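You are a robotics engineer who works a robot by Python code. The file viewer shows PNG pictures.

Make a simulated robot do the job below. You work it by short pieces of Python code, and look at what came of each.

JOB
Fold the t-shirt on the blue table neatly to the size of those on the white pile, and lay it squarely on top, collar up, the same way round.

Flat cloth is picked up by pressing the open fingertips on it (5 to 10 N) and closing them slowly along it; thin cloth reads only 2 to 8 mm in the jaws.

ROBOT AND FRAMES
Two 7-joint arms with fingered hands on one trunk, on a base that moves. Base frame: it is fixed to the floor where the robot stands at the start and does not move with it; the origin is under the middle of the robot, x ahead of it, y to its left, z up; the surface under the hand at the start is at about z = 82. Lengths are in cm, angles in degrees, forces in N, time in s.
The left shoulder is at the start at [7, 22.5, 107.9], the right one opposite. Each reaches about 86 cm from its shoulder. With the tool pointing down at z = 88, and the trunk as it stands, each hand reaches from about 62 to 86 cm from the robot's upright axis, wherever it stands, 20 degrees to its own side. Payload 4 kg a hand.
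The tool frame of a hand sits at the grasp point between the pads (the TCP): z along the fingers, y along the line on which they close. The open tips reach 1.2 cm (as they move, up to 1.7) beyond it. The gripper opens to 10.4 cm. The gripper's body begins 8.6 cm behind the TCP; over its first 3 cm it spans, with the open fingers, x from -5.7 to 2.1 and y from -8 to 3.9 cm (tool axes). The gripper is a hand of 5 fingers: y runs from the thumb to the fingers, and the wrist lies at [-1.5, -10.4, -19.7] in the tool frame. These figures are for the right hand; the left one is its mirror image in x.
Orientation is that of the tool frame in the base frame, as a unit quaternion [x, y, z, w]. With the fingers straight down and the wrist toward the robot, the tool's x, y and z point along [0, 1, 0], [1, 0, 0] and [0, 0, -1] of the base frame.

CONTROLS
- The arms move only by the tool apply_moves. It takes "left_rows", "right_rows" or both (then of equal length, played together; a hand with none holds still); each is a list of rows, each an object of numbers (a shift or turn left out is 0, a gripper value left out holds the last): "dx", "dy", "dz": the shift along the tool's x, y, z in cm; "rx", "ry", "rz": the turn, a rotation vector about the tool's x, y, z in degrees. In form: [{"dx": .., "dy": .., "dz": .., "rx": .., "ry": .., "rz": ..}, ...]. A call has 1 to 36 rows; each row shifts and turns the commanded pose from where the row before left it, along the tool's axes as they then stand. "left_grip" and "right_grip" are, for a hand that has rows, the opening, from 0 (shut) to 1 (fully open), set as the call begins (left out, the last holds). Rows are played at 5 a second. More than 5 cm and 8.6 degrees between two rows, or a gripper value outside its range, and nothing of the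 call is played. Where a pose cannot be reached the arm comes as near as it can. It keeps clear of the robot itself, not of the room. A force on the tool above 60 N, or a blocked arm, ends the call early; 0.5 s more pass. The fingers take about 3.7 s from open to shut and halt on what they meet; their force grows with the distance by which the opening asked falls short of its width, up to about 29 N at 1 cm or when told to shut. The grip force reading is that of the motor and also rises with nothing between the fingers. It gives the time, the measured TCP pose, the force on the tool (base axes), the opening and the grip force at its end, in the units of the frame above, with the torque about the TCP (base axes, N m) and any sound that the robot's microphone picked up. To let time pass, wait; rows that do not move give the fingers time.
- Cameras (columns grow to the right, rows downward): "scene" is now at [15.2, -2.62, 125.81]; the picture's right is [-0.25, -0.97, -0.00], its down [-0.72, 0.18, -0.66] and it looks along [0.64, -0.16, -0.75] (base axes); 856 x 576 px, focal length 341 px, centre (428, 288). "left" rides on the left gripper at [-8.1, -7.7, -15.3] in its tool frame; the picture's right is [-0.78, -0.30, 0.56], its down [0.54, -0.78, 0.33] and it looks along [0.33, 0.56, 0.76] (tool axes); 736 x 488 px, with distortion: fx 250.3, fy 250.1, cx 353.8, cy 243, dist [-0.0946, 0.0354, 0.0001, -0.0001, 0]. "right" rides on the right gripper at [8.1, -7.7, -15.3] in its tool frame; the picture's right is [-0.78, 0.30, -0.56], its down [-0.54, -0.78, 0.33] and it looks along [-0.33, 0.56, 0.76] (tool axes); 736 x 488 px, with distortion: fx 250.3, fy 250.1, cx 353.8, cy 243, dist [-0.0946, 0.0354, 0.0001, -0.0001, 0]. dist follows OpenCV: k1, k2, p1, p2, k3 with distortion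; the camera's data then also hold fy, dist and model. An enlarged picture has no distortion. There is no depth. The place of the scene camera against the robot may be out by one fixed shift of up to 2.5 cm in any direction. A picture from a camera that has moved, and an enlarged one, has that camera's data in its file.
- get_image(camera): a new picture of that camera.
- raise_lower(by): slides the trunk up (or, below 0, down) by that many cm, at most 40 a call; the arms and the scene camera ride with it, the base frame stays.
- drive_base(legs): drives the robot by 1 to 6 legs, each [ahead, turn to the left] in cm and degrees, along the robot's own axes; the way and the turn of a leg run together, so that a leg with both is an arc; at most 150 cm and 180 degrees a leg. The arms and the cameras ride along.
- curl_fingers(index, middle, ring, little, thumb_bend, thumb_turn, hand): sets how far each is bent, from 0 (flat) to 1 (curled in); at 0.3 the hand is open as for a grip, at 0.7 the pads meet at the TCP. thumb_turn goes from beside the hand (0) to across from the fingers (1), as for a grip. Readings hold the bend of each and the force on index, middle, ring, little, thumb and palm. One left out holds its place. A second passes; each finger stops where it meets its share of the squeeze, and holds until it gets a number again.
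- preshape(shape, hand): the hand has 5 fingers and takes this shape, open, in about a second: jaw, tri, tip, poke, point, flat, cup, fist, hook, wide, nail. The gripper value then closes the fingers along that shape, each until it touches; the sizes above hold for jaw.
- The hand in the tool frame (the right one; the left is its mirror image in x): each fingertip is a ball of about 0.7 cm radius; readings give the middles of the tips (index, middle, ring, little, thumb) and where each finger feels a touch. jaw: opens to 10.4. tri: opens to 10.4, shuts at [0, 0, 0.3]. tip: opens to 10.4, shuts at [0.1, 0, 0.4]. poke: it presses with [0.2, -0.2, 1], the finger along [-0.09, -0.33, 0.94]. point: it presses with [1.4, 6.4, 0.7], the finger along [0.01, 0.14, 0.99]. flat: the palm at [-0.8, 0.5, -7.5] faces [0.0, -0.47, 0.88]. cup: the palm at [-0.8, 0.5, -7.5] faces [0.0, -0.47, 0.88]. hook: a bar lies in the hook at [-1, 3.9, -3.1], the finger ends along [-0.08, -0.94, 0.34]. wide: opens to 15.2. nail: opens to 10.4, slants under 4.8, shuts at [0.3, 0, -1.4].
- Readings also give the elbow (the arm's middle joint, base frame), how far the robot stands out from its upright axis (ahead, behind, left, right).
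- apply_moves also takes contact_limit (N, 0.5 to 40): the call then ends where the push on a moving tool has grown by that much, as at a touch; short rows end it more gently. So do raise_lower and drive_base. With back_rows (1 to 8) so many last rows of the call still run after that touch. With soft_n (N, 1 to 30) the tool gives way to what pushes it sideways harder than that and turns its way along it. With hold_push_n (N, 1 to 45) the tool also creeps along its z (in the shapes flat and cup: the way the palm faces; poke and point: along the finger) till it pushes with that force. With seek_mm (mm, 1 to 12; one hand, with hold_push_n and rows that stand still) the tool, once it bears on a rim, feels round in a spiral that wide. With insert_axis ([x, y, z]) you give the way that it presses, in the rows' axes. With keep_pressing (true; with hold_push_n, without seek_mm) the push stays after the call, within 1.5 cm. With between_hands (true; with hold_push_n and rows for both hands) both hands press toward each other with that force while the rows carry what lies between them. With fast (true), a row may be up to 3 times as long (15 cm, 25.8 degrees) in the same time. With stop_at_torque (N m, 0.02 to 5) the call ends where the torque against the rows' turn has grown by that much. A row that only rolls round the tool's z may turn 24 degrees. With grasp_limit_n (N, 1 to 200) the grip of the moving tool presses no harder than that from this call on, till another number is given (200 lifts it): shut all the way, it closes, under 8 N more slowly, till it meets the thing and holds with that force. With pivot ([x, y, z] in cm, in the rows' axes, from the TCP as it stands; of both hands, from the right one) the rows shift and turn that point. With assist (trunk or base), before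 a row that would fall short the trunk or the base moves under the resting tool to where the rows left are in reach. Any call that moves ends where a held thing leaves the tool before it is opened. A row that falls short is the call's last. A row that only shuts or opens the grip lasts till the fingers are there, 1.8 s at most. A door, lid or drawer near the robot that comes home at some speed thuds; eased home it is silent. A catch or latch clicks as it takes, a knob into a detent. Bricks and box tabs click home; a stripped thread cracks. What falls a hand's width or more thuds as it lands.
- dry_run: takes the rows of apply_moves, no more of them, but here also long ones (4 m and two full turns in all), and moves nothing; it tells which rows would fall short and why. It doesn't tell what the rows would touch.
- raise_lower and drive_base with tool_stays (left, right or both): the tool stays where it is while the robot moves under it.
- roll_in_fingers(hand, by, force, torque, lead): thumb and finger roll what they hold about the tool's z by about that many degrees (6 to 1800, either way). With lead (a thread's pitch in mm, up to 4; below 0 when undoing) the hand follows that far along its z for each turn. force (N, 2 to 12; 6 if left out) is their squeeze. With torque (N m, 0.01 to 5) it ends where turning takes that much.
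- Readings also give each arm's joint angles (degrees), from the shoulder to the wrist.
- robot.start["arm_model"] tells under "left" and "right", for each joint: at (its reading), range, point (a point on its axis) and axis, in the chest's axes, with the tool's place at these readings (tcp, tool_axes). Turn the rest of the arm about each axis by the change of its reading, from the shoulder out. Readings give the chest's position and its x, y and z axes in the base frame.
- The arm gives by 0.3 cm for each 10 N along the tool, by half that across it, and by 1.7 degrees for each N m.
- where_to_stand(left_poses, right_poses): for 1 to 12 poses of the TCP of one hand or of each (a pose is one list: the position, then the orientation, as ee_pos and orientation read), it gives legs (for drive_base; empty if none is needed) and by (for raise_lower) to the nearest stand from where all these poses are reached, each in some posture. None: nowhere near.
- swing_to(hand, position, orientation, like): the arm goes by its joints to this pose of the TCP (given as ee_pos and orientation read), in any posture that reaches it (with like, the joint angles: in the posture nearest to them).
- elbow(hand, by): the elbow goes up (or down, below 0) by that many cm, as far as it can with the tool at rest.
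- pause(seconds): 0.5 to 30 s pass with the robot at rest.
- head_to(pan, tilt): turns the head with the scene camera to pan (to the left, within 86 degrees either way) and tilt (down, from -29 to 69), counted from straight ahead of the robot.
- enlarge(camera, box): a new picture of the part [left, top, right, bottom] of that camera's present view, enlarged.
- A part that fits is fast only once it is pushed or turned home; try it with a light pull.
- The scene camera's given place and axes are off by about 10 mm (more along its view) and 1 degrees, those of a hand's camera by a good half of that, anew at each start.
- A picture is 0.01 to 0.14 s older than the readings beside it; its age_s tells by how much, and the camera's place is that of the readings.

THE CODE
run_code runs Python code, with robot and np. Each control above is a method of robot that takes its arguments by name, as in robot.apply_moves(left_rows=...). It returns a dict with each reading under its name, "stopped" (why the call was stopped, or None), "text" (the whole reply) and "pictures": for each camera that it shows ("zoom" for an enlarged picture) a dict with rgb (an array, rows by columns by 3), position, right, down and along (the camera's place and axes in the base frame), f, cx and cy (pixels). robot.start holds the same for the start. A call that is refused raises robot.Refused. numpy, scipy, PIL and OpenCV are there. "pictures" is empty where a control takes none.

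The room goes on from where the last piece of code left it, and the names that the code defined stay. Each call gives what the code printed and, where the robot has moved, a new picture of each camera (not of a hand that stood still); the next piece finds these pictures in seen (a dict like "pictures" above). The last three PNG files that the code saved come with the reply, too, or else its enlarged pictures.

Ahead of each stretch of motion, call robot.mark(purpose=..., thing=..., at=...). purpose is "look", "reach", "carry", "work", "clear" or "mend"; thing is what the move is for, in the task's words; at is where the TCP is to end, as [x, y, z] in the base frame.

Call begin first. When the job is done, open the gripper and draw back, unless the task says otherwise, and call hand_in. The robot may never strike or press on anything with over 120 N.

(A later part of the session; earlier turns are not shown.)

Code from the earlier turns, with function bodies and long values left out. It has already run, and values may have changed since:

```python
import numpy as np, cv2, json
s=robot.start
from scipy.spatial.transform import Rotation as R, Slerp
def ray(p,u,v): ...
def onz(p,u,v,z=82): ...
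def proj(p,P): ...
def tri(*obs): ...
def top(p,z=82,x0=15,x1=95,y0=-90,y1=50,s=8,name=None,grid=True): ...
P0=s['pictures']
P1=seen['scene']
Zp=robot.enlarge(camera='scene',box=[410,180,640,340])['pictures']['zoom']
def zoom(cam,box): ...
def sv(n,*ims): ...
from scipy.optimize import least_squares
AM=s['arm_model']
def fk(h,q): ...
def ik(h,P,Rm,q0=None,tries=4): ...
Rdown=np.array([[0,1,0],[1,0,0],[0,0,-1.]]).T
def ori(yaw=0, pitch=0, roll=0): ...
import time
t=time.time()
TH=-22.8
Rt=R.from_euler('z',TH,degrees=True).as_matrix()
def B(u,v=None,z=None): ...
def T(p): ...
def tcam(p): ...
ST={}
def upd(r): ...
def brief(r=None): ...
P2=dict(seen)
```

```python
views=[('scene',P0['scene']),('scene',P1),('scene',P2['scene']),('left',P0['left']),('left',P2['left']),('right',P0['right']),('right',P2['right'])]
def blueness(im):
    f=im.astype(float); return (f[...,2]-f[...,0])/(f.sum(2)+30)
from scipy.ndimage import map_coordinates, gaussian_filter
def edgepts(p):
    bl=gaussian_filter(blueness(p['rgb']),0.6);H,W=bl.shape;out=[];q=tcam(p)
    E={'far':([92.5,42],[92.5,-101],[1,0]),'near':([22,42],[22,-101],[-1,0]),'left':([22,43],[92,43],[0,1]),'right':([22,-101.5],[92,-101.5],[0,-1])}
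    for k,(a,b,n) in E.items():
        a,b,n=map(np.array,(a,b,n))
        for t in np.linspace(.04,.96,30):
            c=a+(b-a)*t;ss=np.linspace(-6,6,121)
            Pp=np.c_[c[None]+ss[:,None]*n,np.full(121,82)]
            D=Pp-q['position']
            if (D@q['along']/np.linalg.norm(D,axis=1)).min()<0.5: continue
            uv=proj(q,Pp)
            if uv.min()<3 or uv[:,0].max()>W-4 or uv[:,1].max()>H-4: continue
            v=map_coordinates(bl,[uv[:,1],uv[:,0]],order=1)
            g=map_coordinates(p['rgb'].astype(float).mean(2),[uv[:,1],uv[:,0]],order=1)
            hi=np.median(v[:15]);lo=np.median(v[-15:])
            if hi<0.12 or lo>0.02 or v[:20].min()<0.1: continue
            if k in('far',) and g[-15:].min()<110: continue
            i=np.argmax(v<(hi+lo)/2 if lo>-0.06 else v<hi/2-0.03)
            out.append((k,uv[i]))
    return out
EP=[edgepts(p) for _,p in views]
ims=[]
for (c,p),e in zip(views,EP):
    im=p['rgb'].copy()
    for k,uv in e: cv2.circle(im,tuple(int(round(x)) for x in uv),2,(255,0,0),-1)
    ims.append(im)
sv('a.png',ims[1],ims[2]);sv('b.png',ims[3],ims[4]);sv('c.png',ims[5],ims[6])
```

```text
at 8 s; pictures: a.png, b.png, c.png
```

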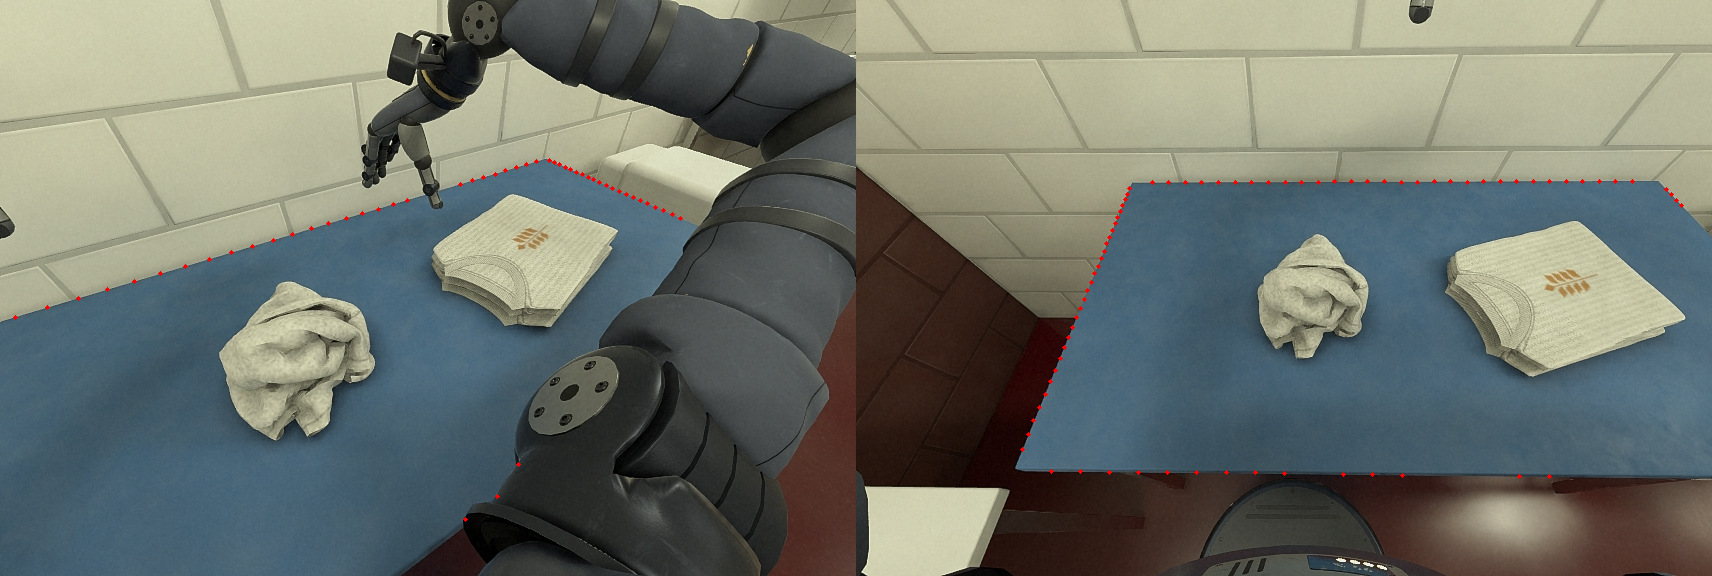

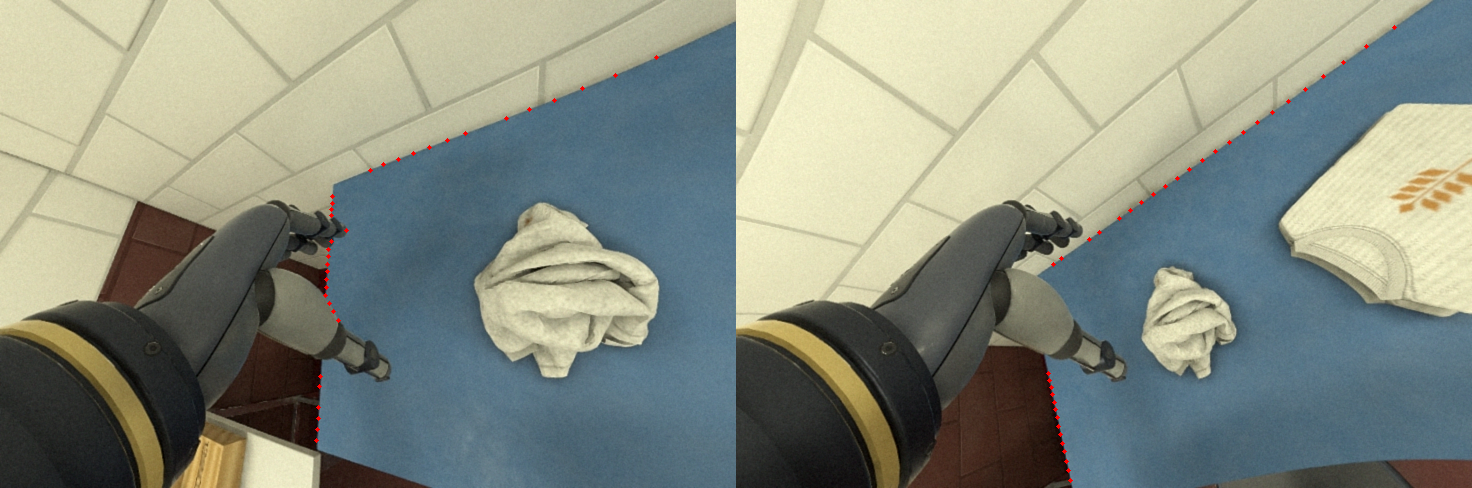

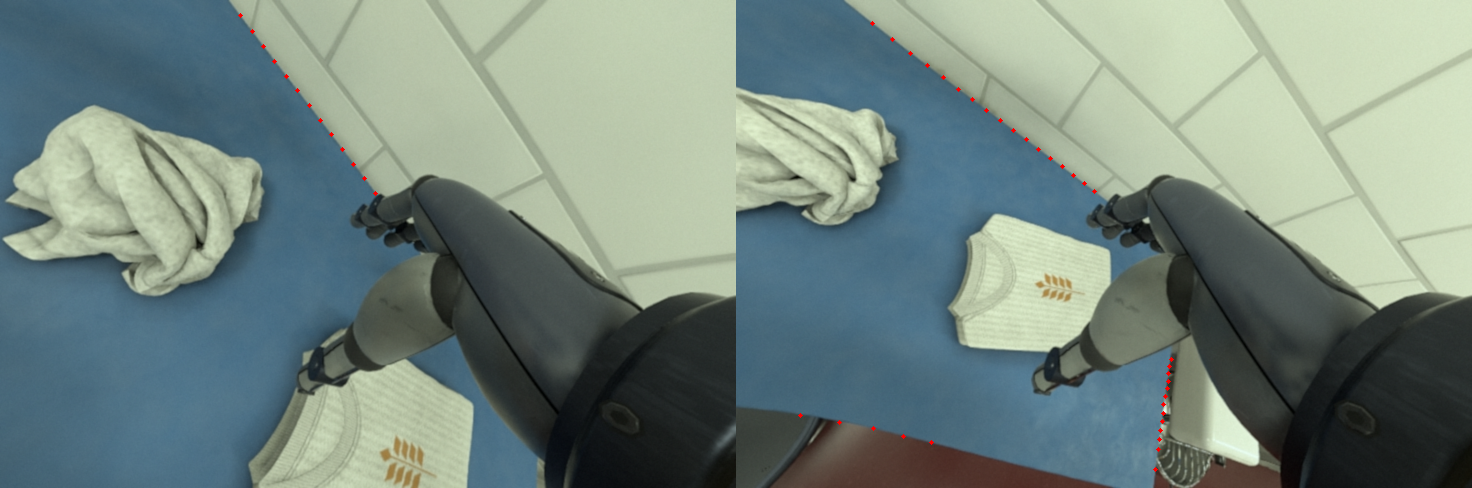

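```python
def tp2px(p,c,r_,x1=100,y1=50,s=8): return proj(tcam(p),[x1-r_/s,y1-c/s,82])[0]
tipobs=[(1,proj(Zp,onz(Zp,403,251))[0]*0+proj(P1,onz(Zp,403,251))[0]),(2,tp2px(P2['scene'],844,349)),(4,tp2px(P2['left'],817,355)),(6,tp2px(P2['right'],800,354)),(5,np.array([379.5,453.]))]
stemobs=[(1,proj(P1,onz(Zp,510,161))[0]),(2,tp2px(P2['scene'],951,318)),(6,tp2px(P2['right'],911,320)),(5,np.array([436.,475.]))]
tabobs=[(0,np.array([493.,365])),(3,np.array([543.,377])),(5,np.array([3.,238])),(2,np.array([441.,358]))]
def tipw(st,h,i): return np.array(st[h+'_ee_pos'])+R.from_quat(st[h+'_orientation']).apply(st[h+'_fingertips'][i])
fing=[(0,tipw(s,'left',4),np.array([425.,91.5])),(0,tipw(s,'right',4),np.array([789.5,210.])),(1,tipw(s,'right',4),np.array([436.5,203.])),(2,tipw(ST,'left',4),np.array([564.5,13.])),
      (3,tipw(s,'left',4),np.array([381.,371.])),(5,tipw(s,'right',4),np.array([308.,383.])),(3,tipw(s,'left',0),np.array([339.,231.])),(5,tipw(s,'right',0),np.array([358.,221.]))]
for i,X,uv in fing: print(i,proj(views[i][1],X),uv)
CAL={'scene':np.zeros(9),'left':np.zeros(6),'right':np.zeros(6)}
def corr(p,c,cal=None,head=None):
    cal=(cal or CAL)[c];q=dict(p)
    M=np.array([p['right'],p['down'],p['along']]).T
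    M2=M@R.from_rotvec(np.radians(cal[3:6])).as_matrix()
    pos=np.array(p['position'])+M@cal[:3]
    if c=='scene':
        hd=head if head is not None else ST['robot x, y, heading'][2]
        pos=pos+R.from_euler('z',hd,degrees=True).apply(cal[6:9])
    q['position']=pos;q['right'],q['down'],q['along']=M2.T;return q
heads=[0,0,-22.7,0,0,0,0]
def unpack(x): return {'scene':x[:9],'left':x[9:15],'right':x[15:21]},x[21:27],x[27:].reshape(-1,3)
def res(x):
    cal,tb,pts=unpack(x);V=[tcam(corr(p,c,cal,hd)) for (c,p),hd in zip(views,heads)];o=[]
    Rz=R.from_euler('z',tb[4],degrees=True).as_matrix()
    for vi,(v,e) in enumerate(zip(V,EP)):
        for (k,uv),dc in zip(e,DC[vi]):
            d=dc@np.array([v['right'],v['down'],v['along']]);z=tb[5]-(2 if (k=='near' and v['position'][0]<21) else 0)
            t=(z-v['position'][2])/d[2];X=(v['position']+d*t)@Rz
            er={'near':X[0]-tb[0],'far':X[0]-tb[1],'left':X[1]-tb[2],'right':X[1]-tb[3]}[k]
            o.append(er/t*v['f']*0.5)
    for X,obs in zip(pts,(tipobs,stemobs,tabobs)):
        for i,uv in obs:o+=list(proj(V[i],X)[0]-uv)
    for i,X,uv in fing:o+=list((proj(V[i],T(X))[0]-uv)*(0.7 if i<3 else 0.3))
    o+=list(cal['scene']/np.array([.6,.6,1,.7,.7,.7,1.2,1.2,1.2]))+list(cal['left']/.5)+list(cal['right']/.5)+[(tb[5]-82)/0.5]
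    return np.array(o)
DC=[]
for (c,p),e in zip(views,EP):
    M=np.array([p['right'],p['down'],p['along']]);DC.append([M@ray(p,*uv)[1] for k,uv in e])
x0=np.r_[np.zeros(21),22,93,43,-101,0,82,55,-50,87,58,-63,87,40,-1,83]
o=least_squares(res,x0,loss='soft_l1')
cal,tb,pts=unpack(o.x);print(cal,tb,pts,np.median(np.abs(o.fun)));print(o.fun[-70:])
```

```text
0 [[404.42  62.69]] [425.   91.5]
0 [[776.87 194.42]] [789.5 210. ]
1 [[428.01 191.38]] [436.5 203. ]
2 [[549.57 -19.41]] [564.5  13. ]
3 [[380.02 370.83]] [381. 371.]
5 [[324.61 370.49]] [308. 383.]
3 [[339.68 228.36]] [339. 231.]
5 [[367.7  228.58]] [358. 221.]
{'scene': array([ 0.08, -0.06,  1.21, -0.34, -0.87, -0.06,  0.1 ,  1.08,  2.73]), 'left': array([ 0.05, -0.33, -0.6 , -0.26, -0.13,  0.18]), 'right': array([ 0.81,  0.31,  1.89, -0.01,  0.09,  0.39])} [  22.3    94.77   45.78 -101.42    0.13   81.42] [[ 54.4  -49.76  86.91]
 [ 58.77 -62.84  86.09]
 [ 41.17  -0.35  82.82]] 0.13175057450892314
[ 0.04 -0.42 -0.59 -0.21 -0.24 -0.42  0.37 -0.65  0.35  0.78  0.01  0.46 -0.45  0.38  0.48 -1.2  -0.73  0.16 -0.4   0.2   0.67 -0.15  0.12  0.54
 -0.54 -1.04  0.74 -0.22 -0.03  0.3  -0.54  0.72 -1.18 -0.74 -0.71  0.99  1.03  0.33  0.97 -0.13 -0.52 -0.43 -0.36 -0.27  0.33  0.08  0.11  0.66
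  0.13 -0.1   1.21 -0.49 -1.24 -0.08  0.09  0.9   2.27  0.09 -0.65 -1.21 -0.52 -0.26  0.37  1.62  0.63  3.78 -0.02  0.18  0.77 -1.16]
at 8 s; pictures: none, as the robot has not moved
```

```python
CAL.update(cal);ZT=81.6
def C(p,c): return tcam(corr(p,c))
def zoomc(cam,box): return C(zoom(cam,box),cam)
def pic(cam): return C(robot.get_image(camera=cam)['pictures'][cam],cam)
Zs=zoomc('scene',[385,225,535,365]);Zl=zoomc('left',[390,255,520,385]);Zr=zoomc('right',[0,80,180,240])
sv('a.png',Zs);sv('b.png',Zl);sv('c.png',Zr)
```

```text
at 8 s; pictures: a.png, b.png, c.png
```

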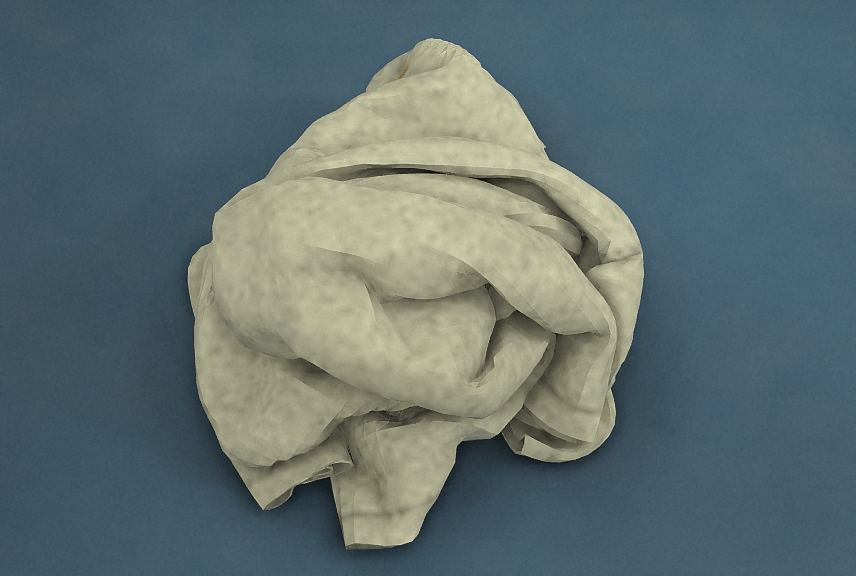

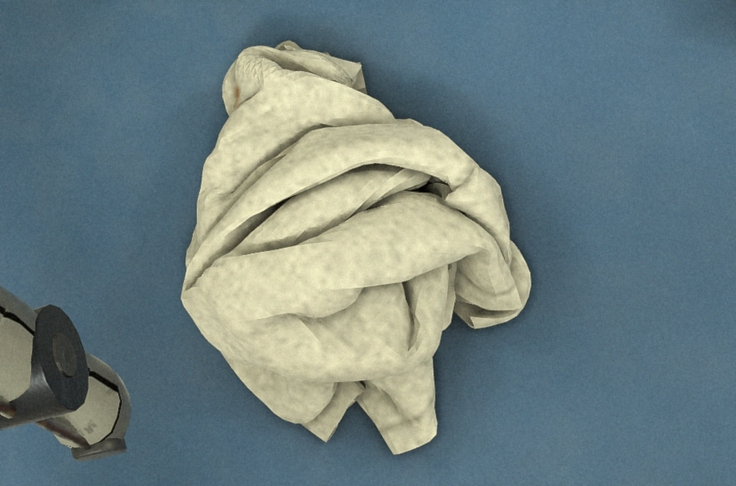

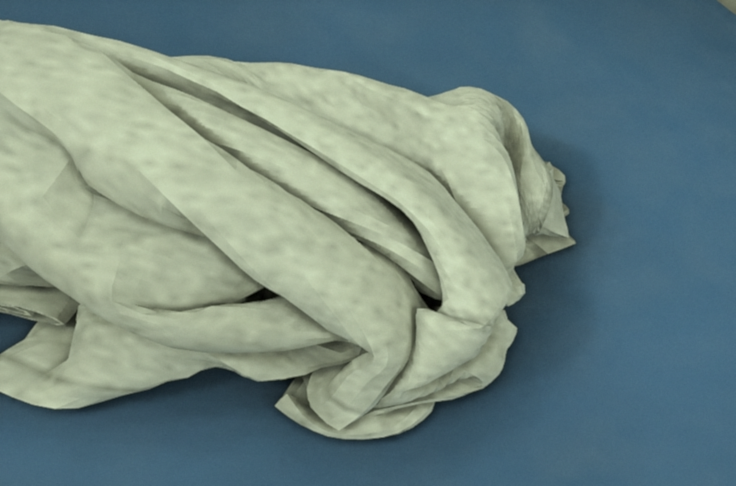

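```python
print(tri((Zs,597,442),(Zr,334,430)), tri((Zs,521,452),(Zr,275,404),(Zl,473,328)), tri((Zs,345,548),(Zl,394,455)),tri((Zs,265,510),(Zl,326,442)),tri((Zs,610,335),(Zr,372,350)),tri((Zl,364,92),(Zr,576,243)))
from scipy.interpolate import PchipInterpolator, CubicSpline
def pose(h):
    return T(ST[h+'_ee_pos']), Rt.T@R.from_quat(ST[h+'_orientation']).as_matrix()
def path(h,wps,start=None):
    p0,R0=start or pose(h);Ps=[p0];Rs=[R0]
    for w in wps:
        if isinstance(w,tuple): Ps.append(np.array(w[0],float));Rs.append(w[1] if w[1] is not None else Rs[-1])
        else: Ps.append(np.array(w,float));Rs.append(Rs[-1])
    return np.array(Ps),Rs
def plan(left=None,right=None,step=4.0,ang=7.0,n=None,ease=True,hold=0,linear=False):
    H={h:path(h,w) for h,w in(('left',left),('right',right)) if w is not None}
    m=len(next(iter(H.values()))[0]);assert all(len(v[0])==m for v in H.values())
    d=np.full(m-1,1e-3)
    for Ps,Rs in H.values():
        for i in range(m-1):
            d[i]=max(d[i],np.linalg.norm(Ps[i+1]-Ps[i])/step,np.degrees(R.from_matrix(Rs[i].T@Rs[i+1]).magnitude())/ang)
    tt=np.r_[0,np.cumsum(d)];N=n or max(1,int(np.ceil(tt[-1]))+(2 if ease else 0))
    while True:
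        w=np.ones(N)
        if ease and N>=5: w[0]=w[-1]=.35;w[1]=w[-2]=.7
        ts=np.clip(np.r_[0,np.cumsum(w)]/w.sum()*tt[-1],0,tt[-1]);out={};ok=True
        for h,(Ps,Rs) in H.items():
            Pp=np.stack([np.interp(ts,tt,Ps[:,k]) for k in range(3)],1) if linear else PchipInterpolator(tt,Ps)(ts)
            Rr=Slerp(tt,R.from_matrix(Rs))(ts).as_matrix();rows=[]
            for i in range(N):
                dp=Rr[i].T@(Pp[i+1]-Pp[i]);dr=np.degrees(R.from_matrix(Rr[i].T@Rr[i+1]).as_rotvec())
                if step<=5 and(np.linalg.norm(dp)>4.95 or np.linalg.norm(dr)>8.5): ok=False
                rows.append(dict(zip(('dx','dy','dz','rx','ry','rz'),map(float,np.r_[dp,dr]))))
            out[h+'_rows']=rows+[{'dx':0.0}]*hold
        if ok: return out
        N+=1
def dry(**k):
    p=plan(**k);N=len(next(iter(p.values())))
    if N>36: p=plan(**{**k,'step':15,'ang':25,'n':36})
    r=robot.dry_run(**p);print(N,'rows:',r['text']);return r
def go(left=None,right=None,step=4.0,ang=7.0,n=None,ease=True,hold=0,linear=False,quiet=False,**kw):
    p=plan(left,right,step,ang,n,ease,hold,linear);N=len(next(iter(p.values())))
    for i in range(0,N,36):
        r=upd(robot.apply_moves(**{k:v[i:i+36] for k,v in p.items()},**kw))
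        if r['stopped']: break
    if not quiet: brief(r)
    extra=[l for l in r['text'].split('\n') if l.split(':')[0] not in r]
    if extra and not quiet: print(extra)
    return r
def mark(purpose,at,thing='t-shirt'): robot.mark(purpose=purpose,thing=thing,at=[float(x) for x in B(at)])
dry(left=[([48,12,128],ori(-10)),([45,26,112],ori(-20))],right=[([44,-26,112],ori(30)),([49,-10.5,94],ori(65))])
```

```text
(array([ 46.03, -12.12,  84.15]), [0.05, 0.05]) (array([46.23, -8.73, 82.68]), [0.05, 0.07, 0.02]) (array([41.37, -0.29, 82.5 ]), [0.06, 0.06]) (array([43.33,  3.49, 82.38]), [0.03, 0.03]) (array([ 49.41, -12.3 ,  88.54]), [0.11, 0.11]) (array([ 63.64, -11.16,  83.03]), [1.08, 1.08])
14 rows: every row is in reach
left fingertips at the last pose, as now bent (base frame): [[55.4, 2.2, 111.7], [56.6, 3.3, 111.6], [57.9, 4.5, 112.0], [58.7, 5.8, 113.9], [47.2, 10.6, 111.8]]
right fingertips at the last pose, as now bent (base frame): [[45.0, -24.2, 93.8], [46.2, -25.4, 93.7], [47.4, -26.7, 94.1], [48.2, -27.9, 96.0], [36.7, -32.5, 93.9]]
at 8 s; pictures: scene
```

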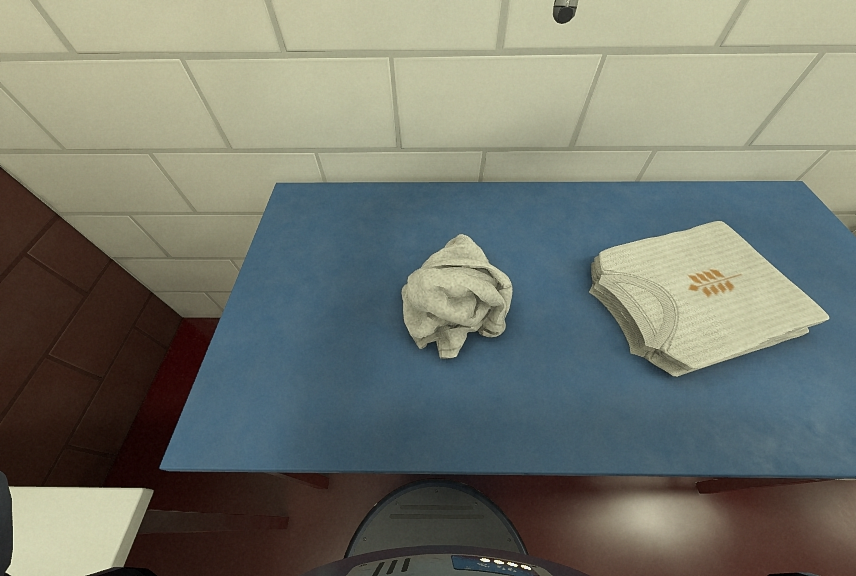

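```python
mark('reach',[47.2,-11.3,92])
r=go(left=[([48,12,128],ori(-10)),([45,26,112],ori(-20))],right=[([44,-24,110],ori(40)),([47.2,-11.3,92],ori(75))],right_grip=0.66)
print(r['right_fingertips'])
```

```text
t 11.5 stopped None base [0.15, -0.16, -22.7] chest [0.02, 0.01, 125.06]
left [ 45.01  26.09 111.91] F [ 2.81  0.53 -0.2 ] w 10.37 gf 0.1 ff [0.0, 0.1, 0.0, 0.1, 0.1, 0.0] q [94.4, 77.5, -80.8, 129.9, 79.1, -68.7, 35.4]
right [ 47.16 -11.19  92.04] F [0.63 0.05 2.5 ] w 7.03 gf 0.1 ff [0.1, 0.1, 0.1, 0.0, 0.0, 0.0] q [36.9, 40.2, -44.2, 107.7, 71.9, -71.7, -28.7]
[[0.54, 4.15, 0.31], [-1.12, 4.13, 0.47], [-2.65, 4.19, -0.01], [-4.33, 4.45, -1.3], [-0.05, -4.14, 0.34]]
at 12 s; pictures: scene, right, left
```

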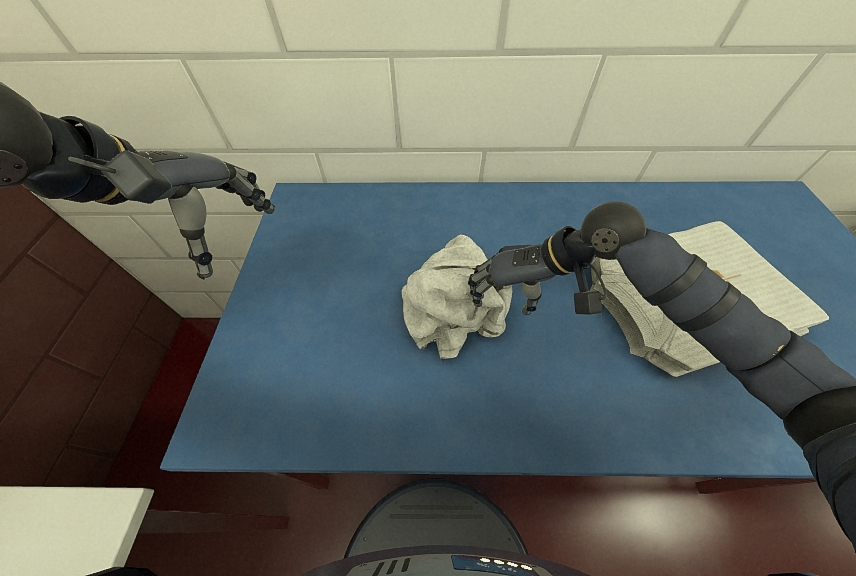

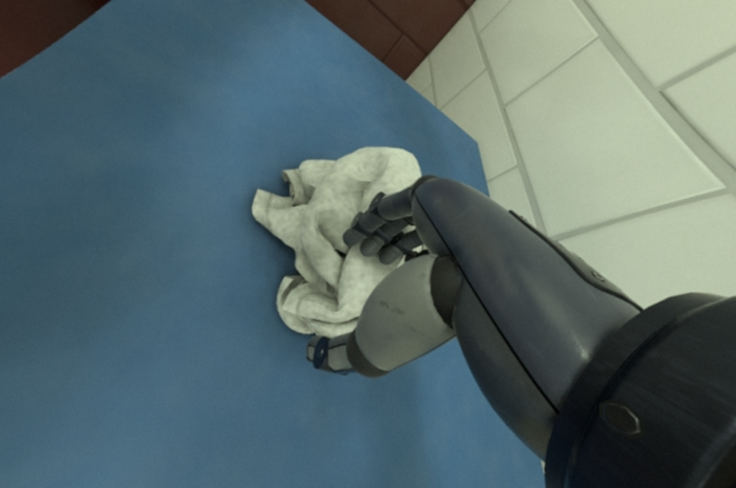

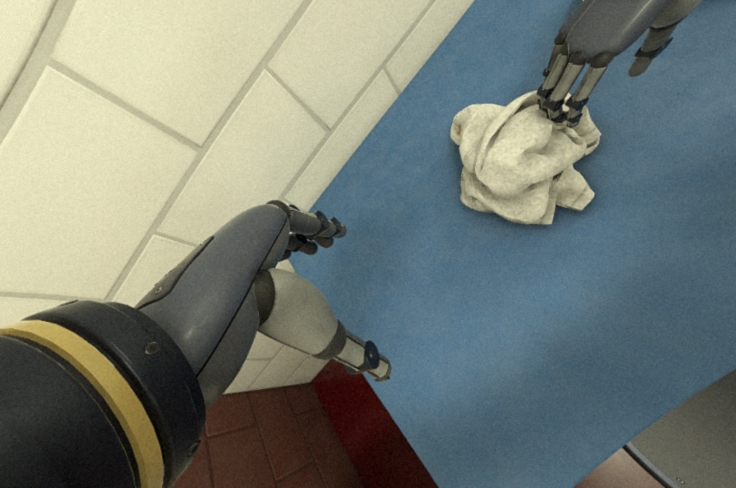

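```python
def tips(h): return np.array([T(tipw(ST,h,i)) for i in range(5)])
def overlay(p,pts,col=(255,0,0),rad=3):
    im=p['rgb'].copy()
    for uv in proj(p,pts):
        if np.all(np.abs(uv)<3000): cv2.circle(im,tuple(int(round(x)) for x in uv),rad,col,1)
    return im
z=zoomc('scene',[440,230,580,350]);z2=zoomc('scene',[170,160,310,290])
sv('a.png',overlay(z,tips('right'),rad=10),overlay(z2,tips('left'),rad=10))
mark('reach',[47.2,-11.3,83])
go(right=[[47.0,-11.4,87]],step=2.5,ease=False,quiet=True)
r=go(right=[[47.0,-11.4,82.0]],step=0.6,ease=False,contact_limit=6)
```

```text
t 14.8 stopped stopped in row 6 (right hand): the force on the tool changed by as much as was asked; the commanded pose now lies on the row's line, as far along as the tool got base [0.15, -0.16, -22.7] chest [-0.01, 0.01, 125.06]
left [ 44.98  26.05 111.94] F [ 2.24  0.61 -0.2 ] w 10.37 gf 0.1 ff [0.1, 0.0, 0.0, 0.1, 0.0, 0.1] q [94.5, 77.4, -80.8, 129.9, 79.1, -68.8, 35.5]
right [ 47.08 -11.28  85.24] F [0.95 0.07 4.1 ] w 7.07 gf 0.1 ff [0.1, 0.0, 0.0, 0.0, 0.1, 0.1] q [31.0, 38.9, -46.3, 101.8, 68.9, -64.0, -35.5]
at 15 s; pictures: scene, right, a.png
```

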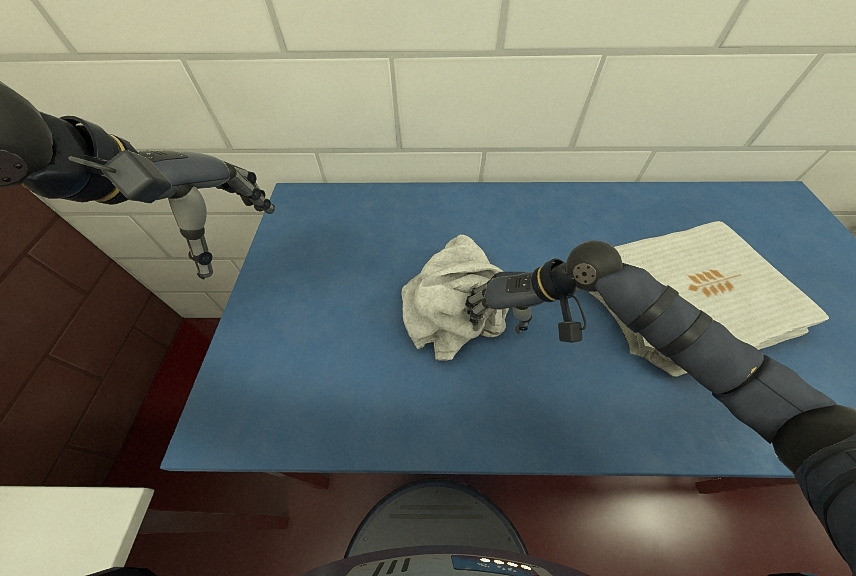

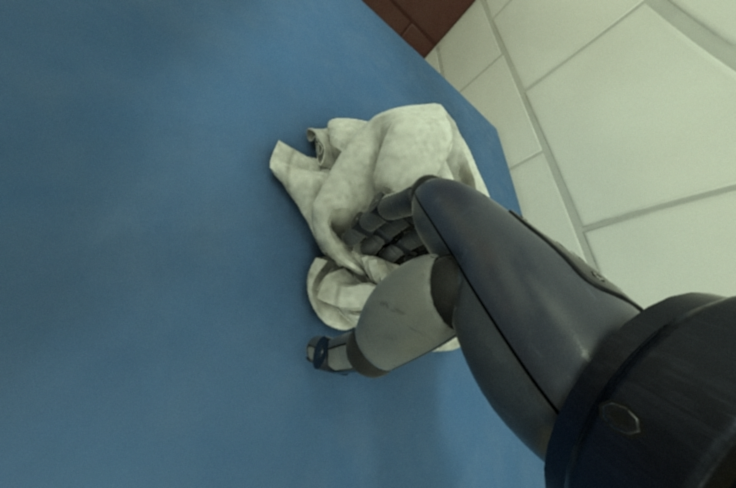

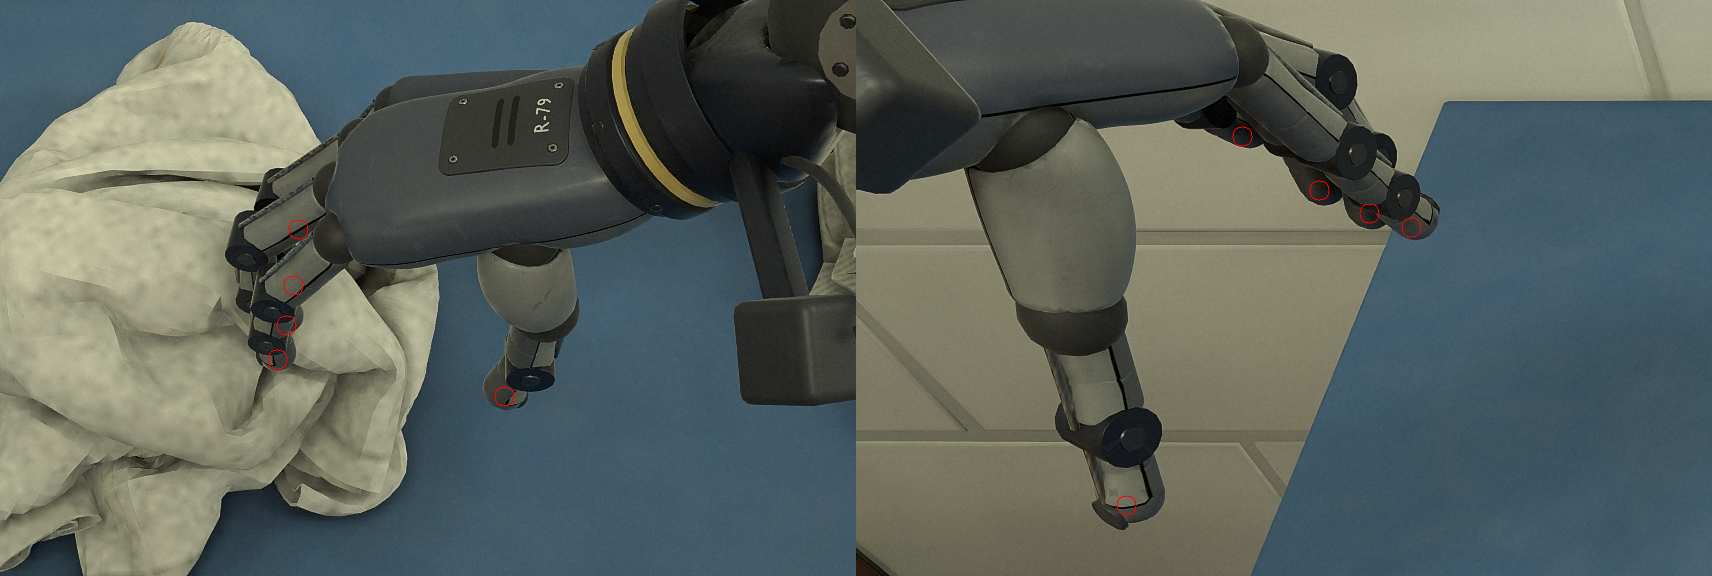

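```python
r=go(right=[[46.8,-11.4,82.4]],step=0.5,ease=False,contact_limit=8)
print(r['text'])
```

```text
t 16.9 stopped stopped in row 4 (right hand): the force on the tool changed by as much as was asked; the commanded pose now lies on the row's line, as far along as the tool got base [0.15, -0.16, -22.7] chest [-0.03, 0.01, 125.05]
left [ 44.96  26.04 111.95] F [ 1.25 -0.13 -0.1 ] w 10.37 gf 0.1 ff [0.0, 0.0, 0.2, 0.0, 0.1, 0.1] q [94.5, 77.4, -80.8, 129.9, 79.1, -68.8, 35.5]
right [ 47.07 -11.3   84.98] F [ 0.99 -0.56  5.8 ] w 7.07 gf 0.0 ff [0.1, 0.0, 0.1, 0.0, 0.0, 0.1] q [30.2, 39.2, -46.1, 101.9, 68.8, -62.8, -36.2]
clock: 16.9
left_ee_pos: [51.54, 6.58, 111.95]
left_orientation: [0.916, 0.4, -0.002, 0.0]
left_force: [1.1, -0.6, -0.1]
left_torque: [0.26, 0.0, -0.06]
left_grip_width: 10.37
left_grip_force: 0.1
left_shape: jaw
left_bend: [0.3, 0.3, 0.3, 0.3, 0.3, 0.97]
left_finger forces: [0.0, 0.0, 0.2, 0.0, 0.1, 0.1]
left_fingertips: [[-0.62, 5.8, 0.33], [1.06, 5.92, 0.38], [2.78, 5.97, 0.02], [4.34, 5.69, -1.89], [0.04, -5.92, 0.23]]
left_joint angles: [94.5, 77.4, -80.8, 129.9, 79.1, -68.8, 35.5]
left_elbow: [35.7, 43.9, 126.1]
right_ee_pos: [39.01, -28.66, 84.98]
right_orientation: [0.326, 0.945, 0.008, 0.012]
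right_force: [0.7, -0.9, 5.8]
right_torque: [0.01, -0.08, -0.14]
right_grip_width: 7.07
right_grip_force: 0.0
right_shape: jaw
right_bend: [0.44, 0.43, 0.43, 0.43, 0.42, 0.99]
right_finger forces: [0.1, 0.0, 0.1, 0.0, 0.0, 0.1]
right_fingertips: [[0.54, 4.15, 0.31], [-1.12, 4.13, 0.47], [-2.65, 4.19, -0.01], [-4.27, 4.31, -1.29], [0.02, -4.26, 0.28]]
right_joint angles: [30.2, 39.2, -46.1, 101.9, 68.8, -62.8, -36.2]
right_elbow: [3.6, -47.3, 102.9]
right joints allow a turn about the tool's z of: [140.0, -160.0]
trunk travel left (down, up): [-74.6, 19.4]
robot x, y, heading: [0.15, -0.16, -22.7]
stands out: [53.0, 27.0, 61.0, 50.0]
chest position: [-0.03, 0.01, 125.05]
chest axes: [[0.923, -0.3847, 0.0004], [0.3847, 0.923, 0.0], [-0.0003, 0.0001, 1.0]]
head pan, tilt: [-0.1, 54.9]
stopped in row 4 (right hand): the force on the tool changed by as much as was asked; the commanded pose now lies on the row's line, as far along as the tool got
at 17 s; pictures: scene
```

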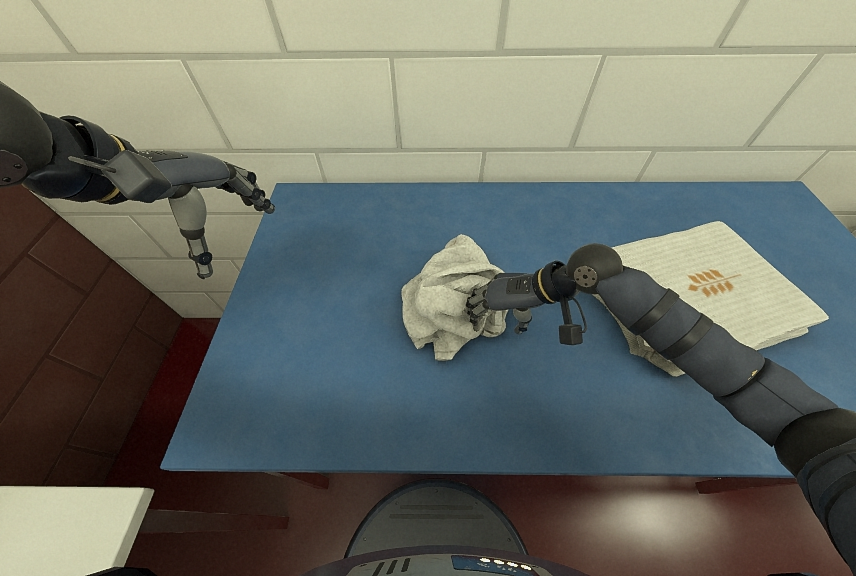

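```python
mark('reach',[47.1,-11.3,85])
r=upd(robot.apply_moves(right_rows=[{'dx':0}]*10,right_grip=0.0));brief(r)
print(r['right_fingertips'])
```

```text
t 22.5 stopped None base [0.15, -0.16, -22.7] chest [-0.0, 0.04, 125.06]
left [ 44.98  26.08 111.95] F [1.48 0.08 0.1 ] w 10.37 gf 0.1 ff [0.0, 0.0, 0.0, 0.0, 0.0, 0.0] q [94.5, 77.4, -80.8, 129.9, 79.1, -68.8, 35.5]
right [ 46.97 -11.3   84.9 ] F [1.47 1.92 3.9 ] w 0.0 gf 29.0 ff [0.1, 0.0, 0.0, 0.1, 0.1, 0.0] q [30.9, 38.8, -46.6, 101.3, 69.1, -64.1, -36.0]
[[0.67, 0.37, 0.46], [-1.1, -0.09, 0.29], [-2.8, -0.08, 0.1], [-4.31, 0.22, -1.2], [-0.02, 0.13, 0.03]]
at 23 s; pictures: scene, right
```

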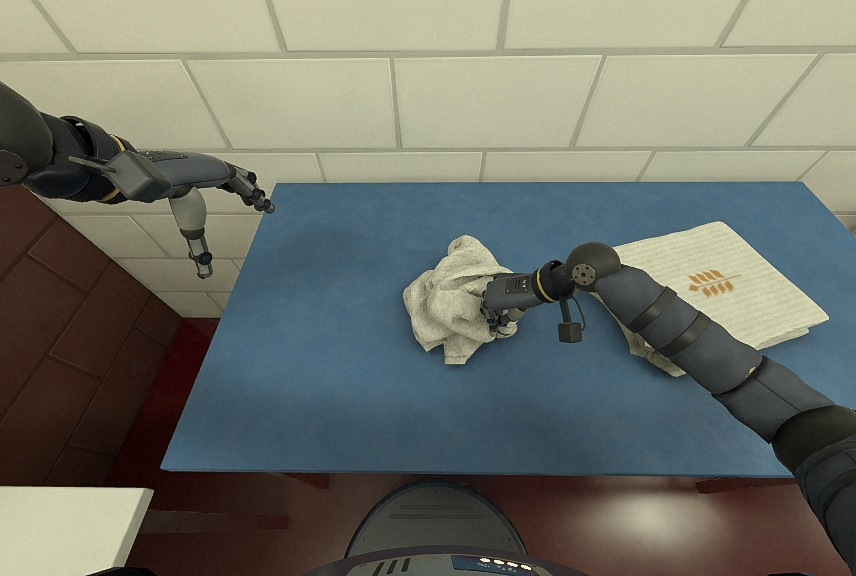

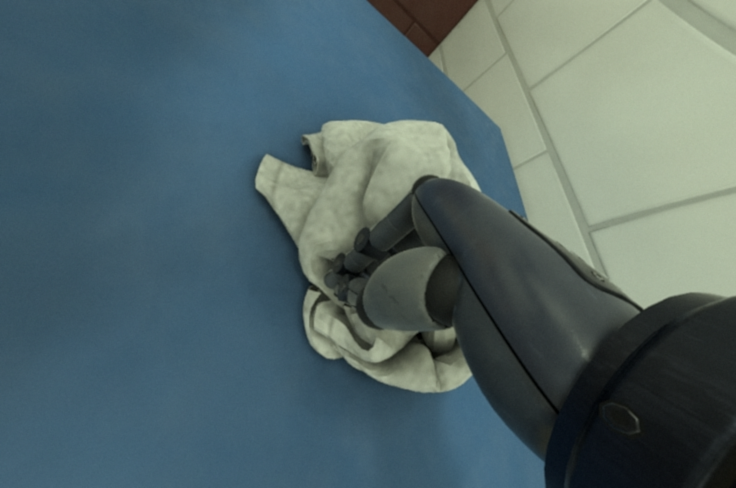

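```python
sv('a.png',zoomc('right',[270,210,450,380]),zoomc('scene',[460,280,550,360]))
```

```text
at 25 s; pictures: a.png
```

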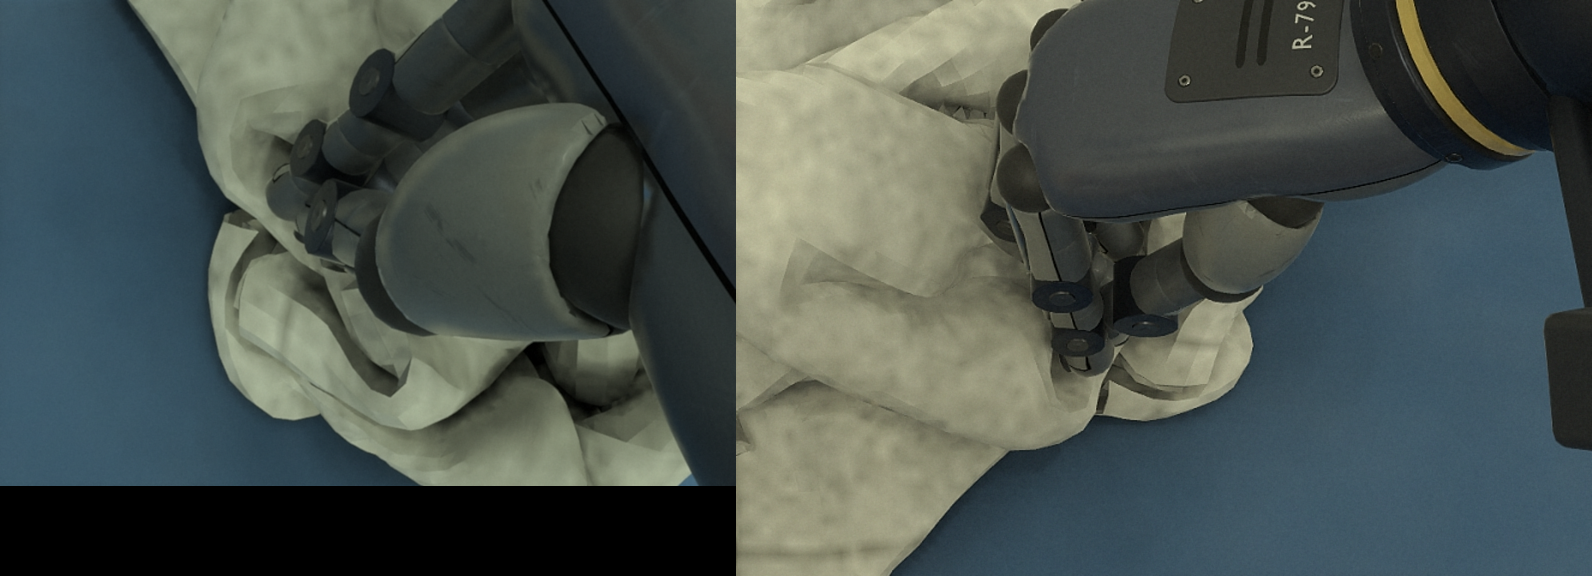

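```python
mark('work',[47,-11.3,94])
r=go(right=[[47,-11.3,94]],step=2)
sv('a.png',zoomc('scene',[420,230,580,370]),zoomc('left',[430,50,630,240]))
```

```text
t 27.3 stopped None base [0.15, -0.16, -22.7] chest [0.03, -0.0, 125.06]
left [ 45.01  26.05 111.94] F [1.46 0.4  0.1 ] w 10.37 gf 0.1 ff [0.1, 0.0, 0.0, 0.0, 0.0, 0.0] q [94.5, 77.4, -80.8, 129.9, 79.1, -68.8, 35.5]
right [ 47.03 -11.42  93.85] F [ 0.89 -0.82  0.9 ] w 0.0 gf 3.1 ff [0.0, 0.1, 0.0, 0.0, 0.1, 0.0] q [38.2, 40.9, -43.3, 109.3, 73.4, -73.5, -27.4]
at 27 s; pictures: scene, right, a.png
```

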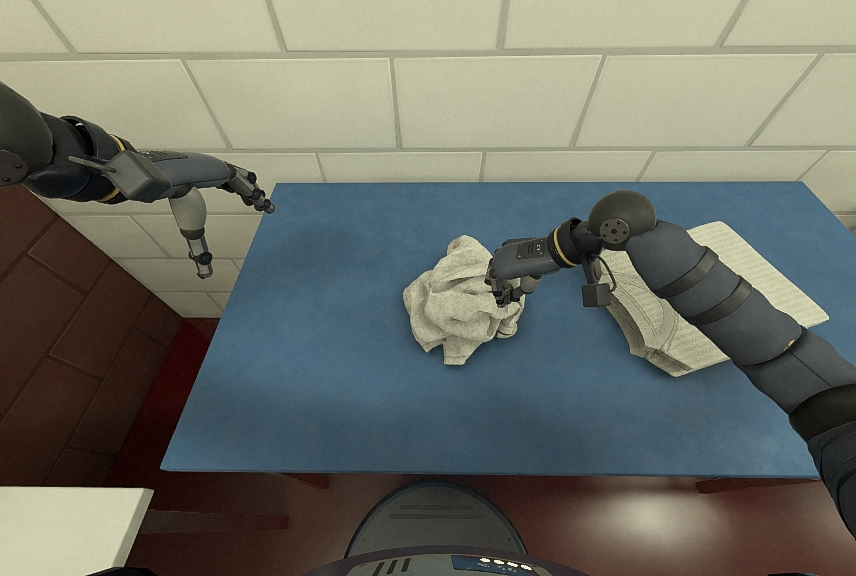

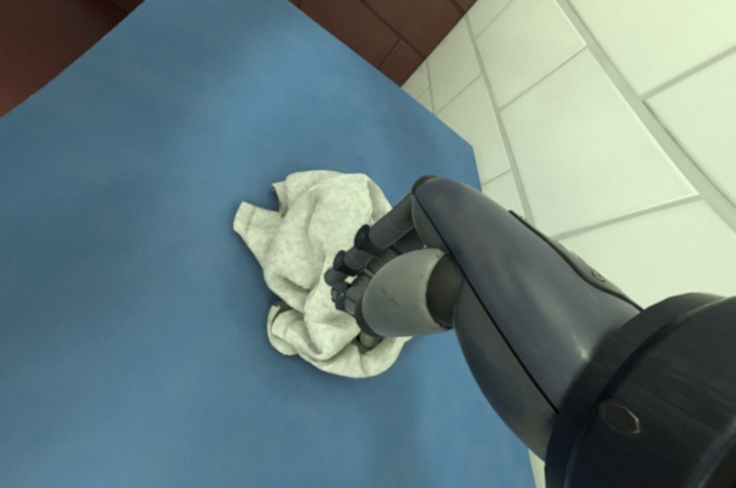

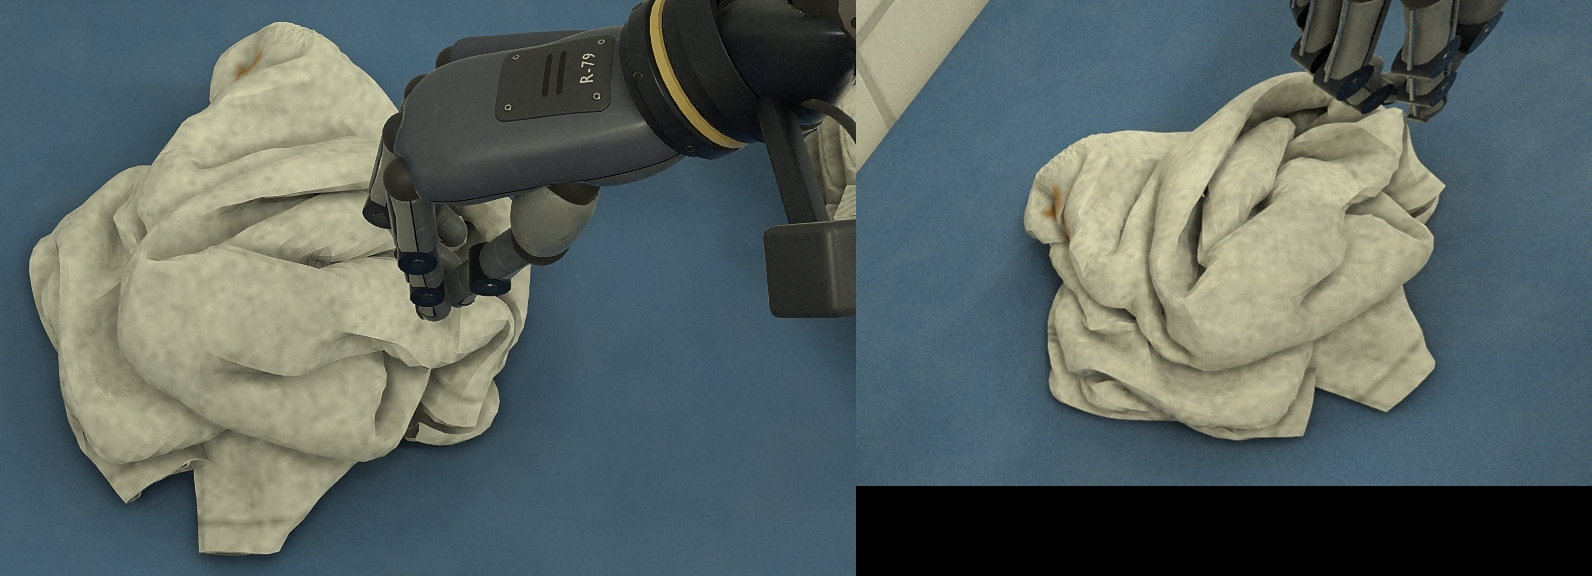

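```python
Zs=zoomc('scene',[420,230,580,370]);Zl=zoomc('left',[430,50,630,240])
print(tri((Zs,199,552),(Zl,532,411)),tri((Zs,279,552),(Zl,579,365)),tri((Zs,127,502),(Zl,450,436)))
top(Zs,82.5,x0=36,x1=62,y0=-20,y1=12,s=25,name='a.png')
```

```text
(array([40.26, -1.08, 82.67]), [0.08, 0.08]) (array([40.27, -4.7 , 82.48]), [0.01, 0.01]) (array([42.45,  2.27, 83.06]), [0.0, 0.0])
at 27 s; pictures: a.png
```

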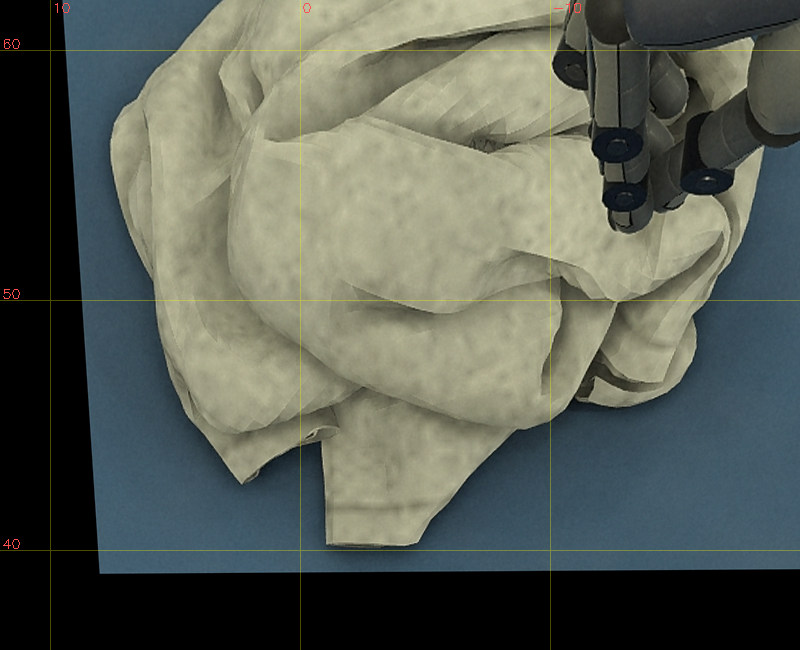

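```python
mark('mend',[42.2,-3.3,82.8])
go(right=[([43,-5.5,92],ori(85)),([42.0,-3.3,86],ori(90))],step=2,right_grip=0.52,quiet=True)
r=go(right=[[42.0,-3.3,82.0]],step=0.5,ease=False,contact_limit=8)
print(r['right_fingertips'])
sv('a.png',zoomc('scene',[420,290,520,380]),zoomc('right',[250,190,450,380]))
```

```text
t 31.6 stopped stopped in row 7 (right hand): the force on the tool changed by as much as was asked; the commanded pose now lies on the row's line, as far along as the tool got base [0.15, -0.16, -22.7] chest [0.02, 0.02, 125.05]
left [ 45.    26.06 111.92] F [1.35 0.14 0.4 ] w 10.37 gf 0.1 ff [0.1, 0.0, 0.0, 0.0, 0.0, 0.0] q [94.5, 77.4, -80.8, 129.9, 79.1, -68.8, 35.5]
right [42.1  -3.23 83.76] F [0.64 0.81 4.6 ] w 5.4 gf 0.0 ff [0.0, 0.1, 0.0, 0.1, 0.0, 0.0] q [32.9, 30.6, -54.7, 102.4, 66.9, -67.2, -40.1]
[[0.53, 3.4, 0.41], [-1.11, 3.36, 0.49], [-2.77, 3.46, -0.11], [-4.33, 3.55, -1.14], [0.02, -3.54, 0.34]]
at 32 s; pictures: scene, right, a.png
```

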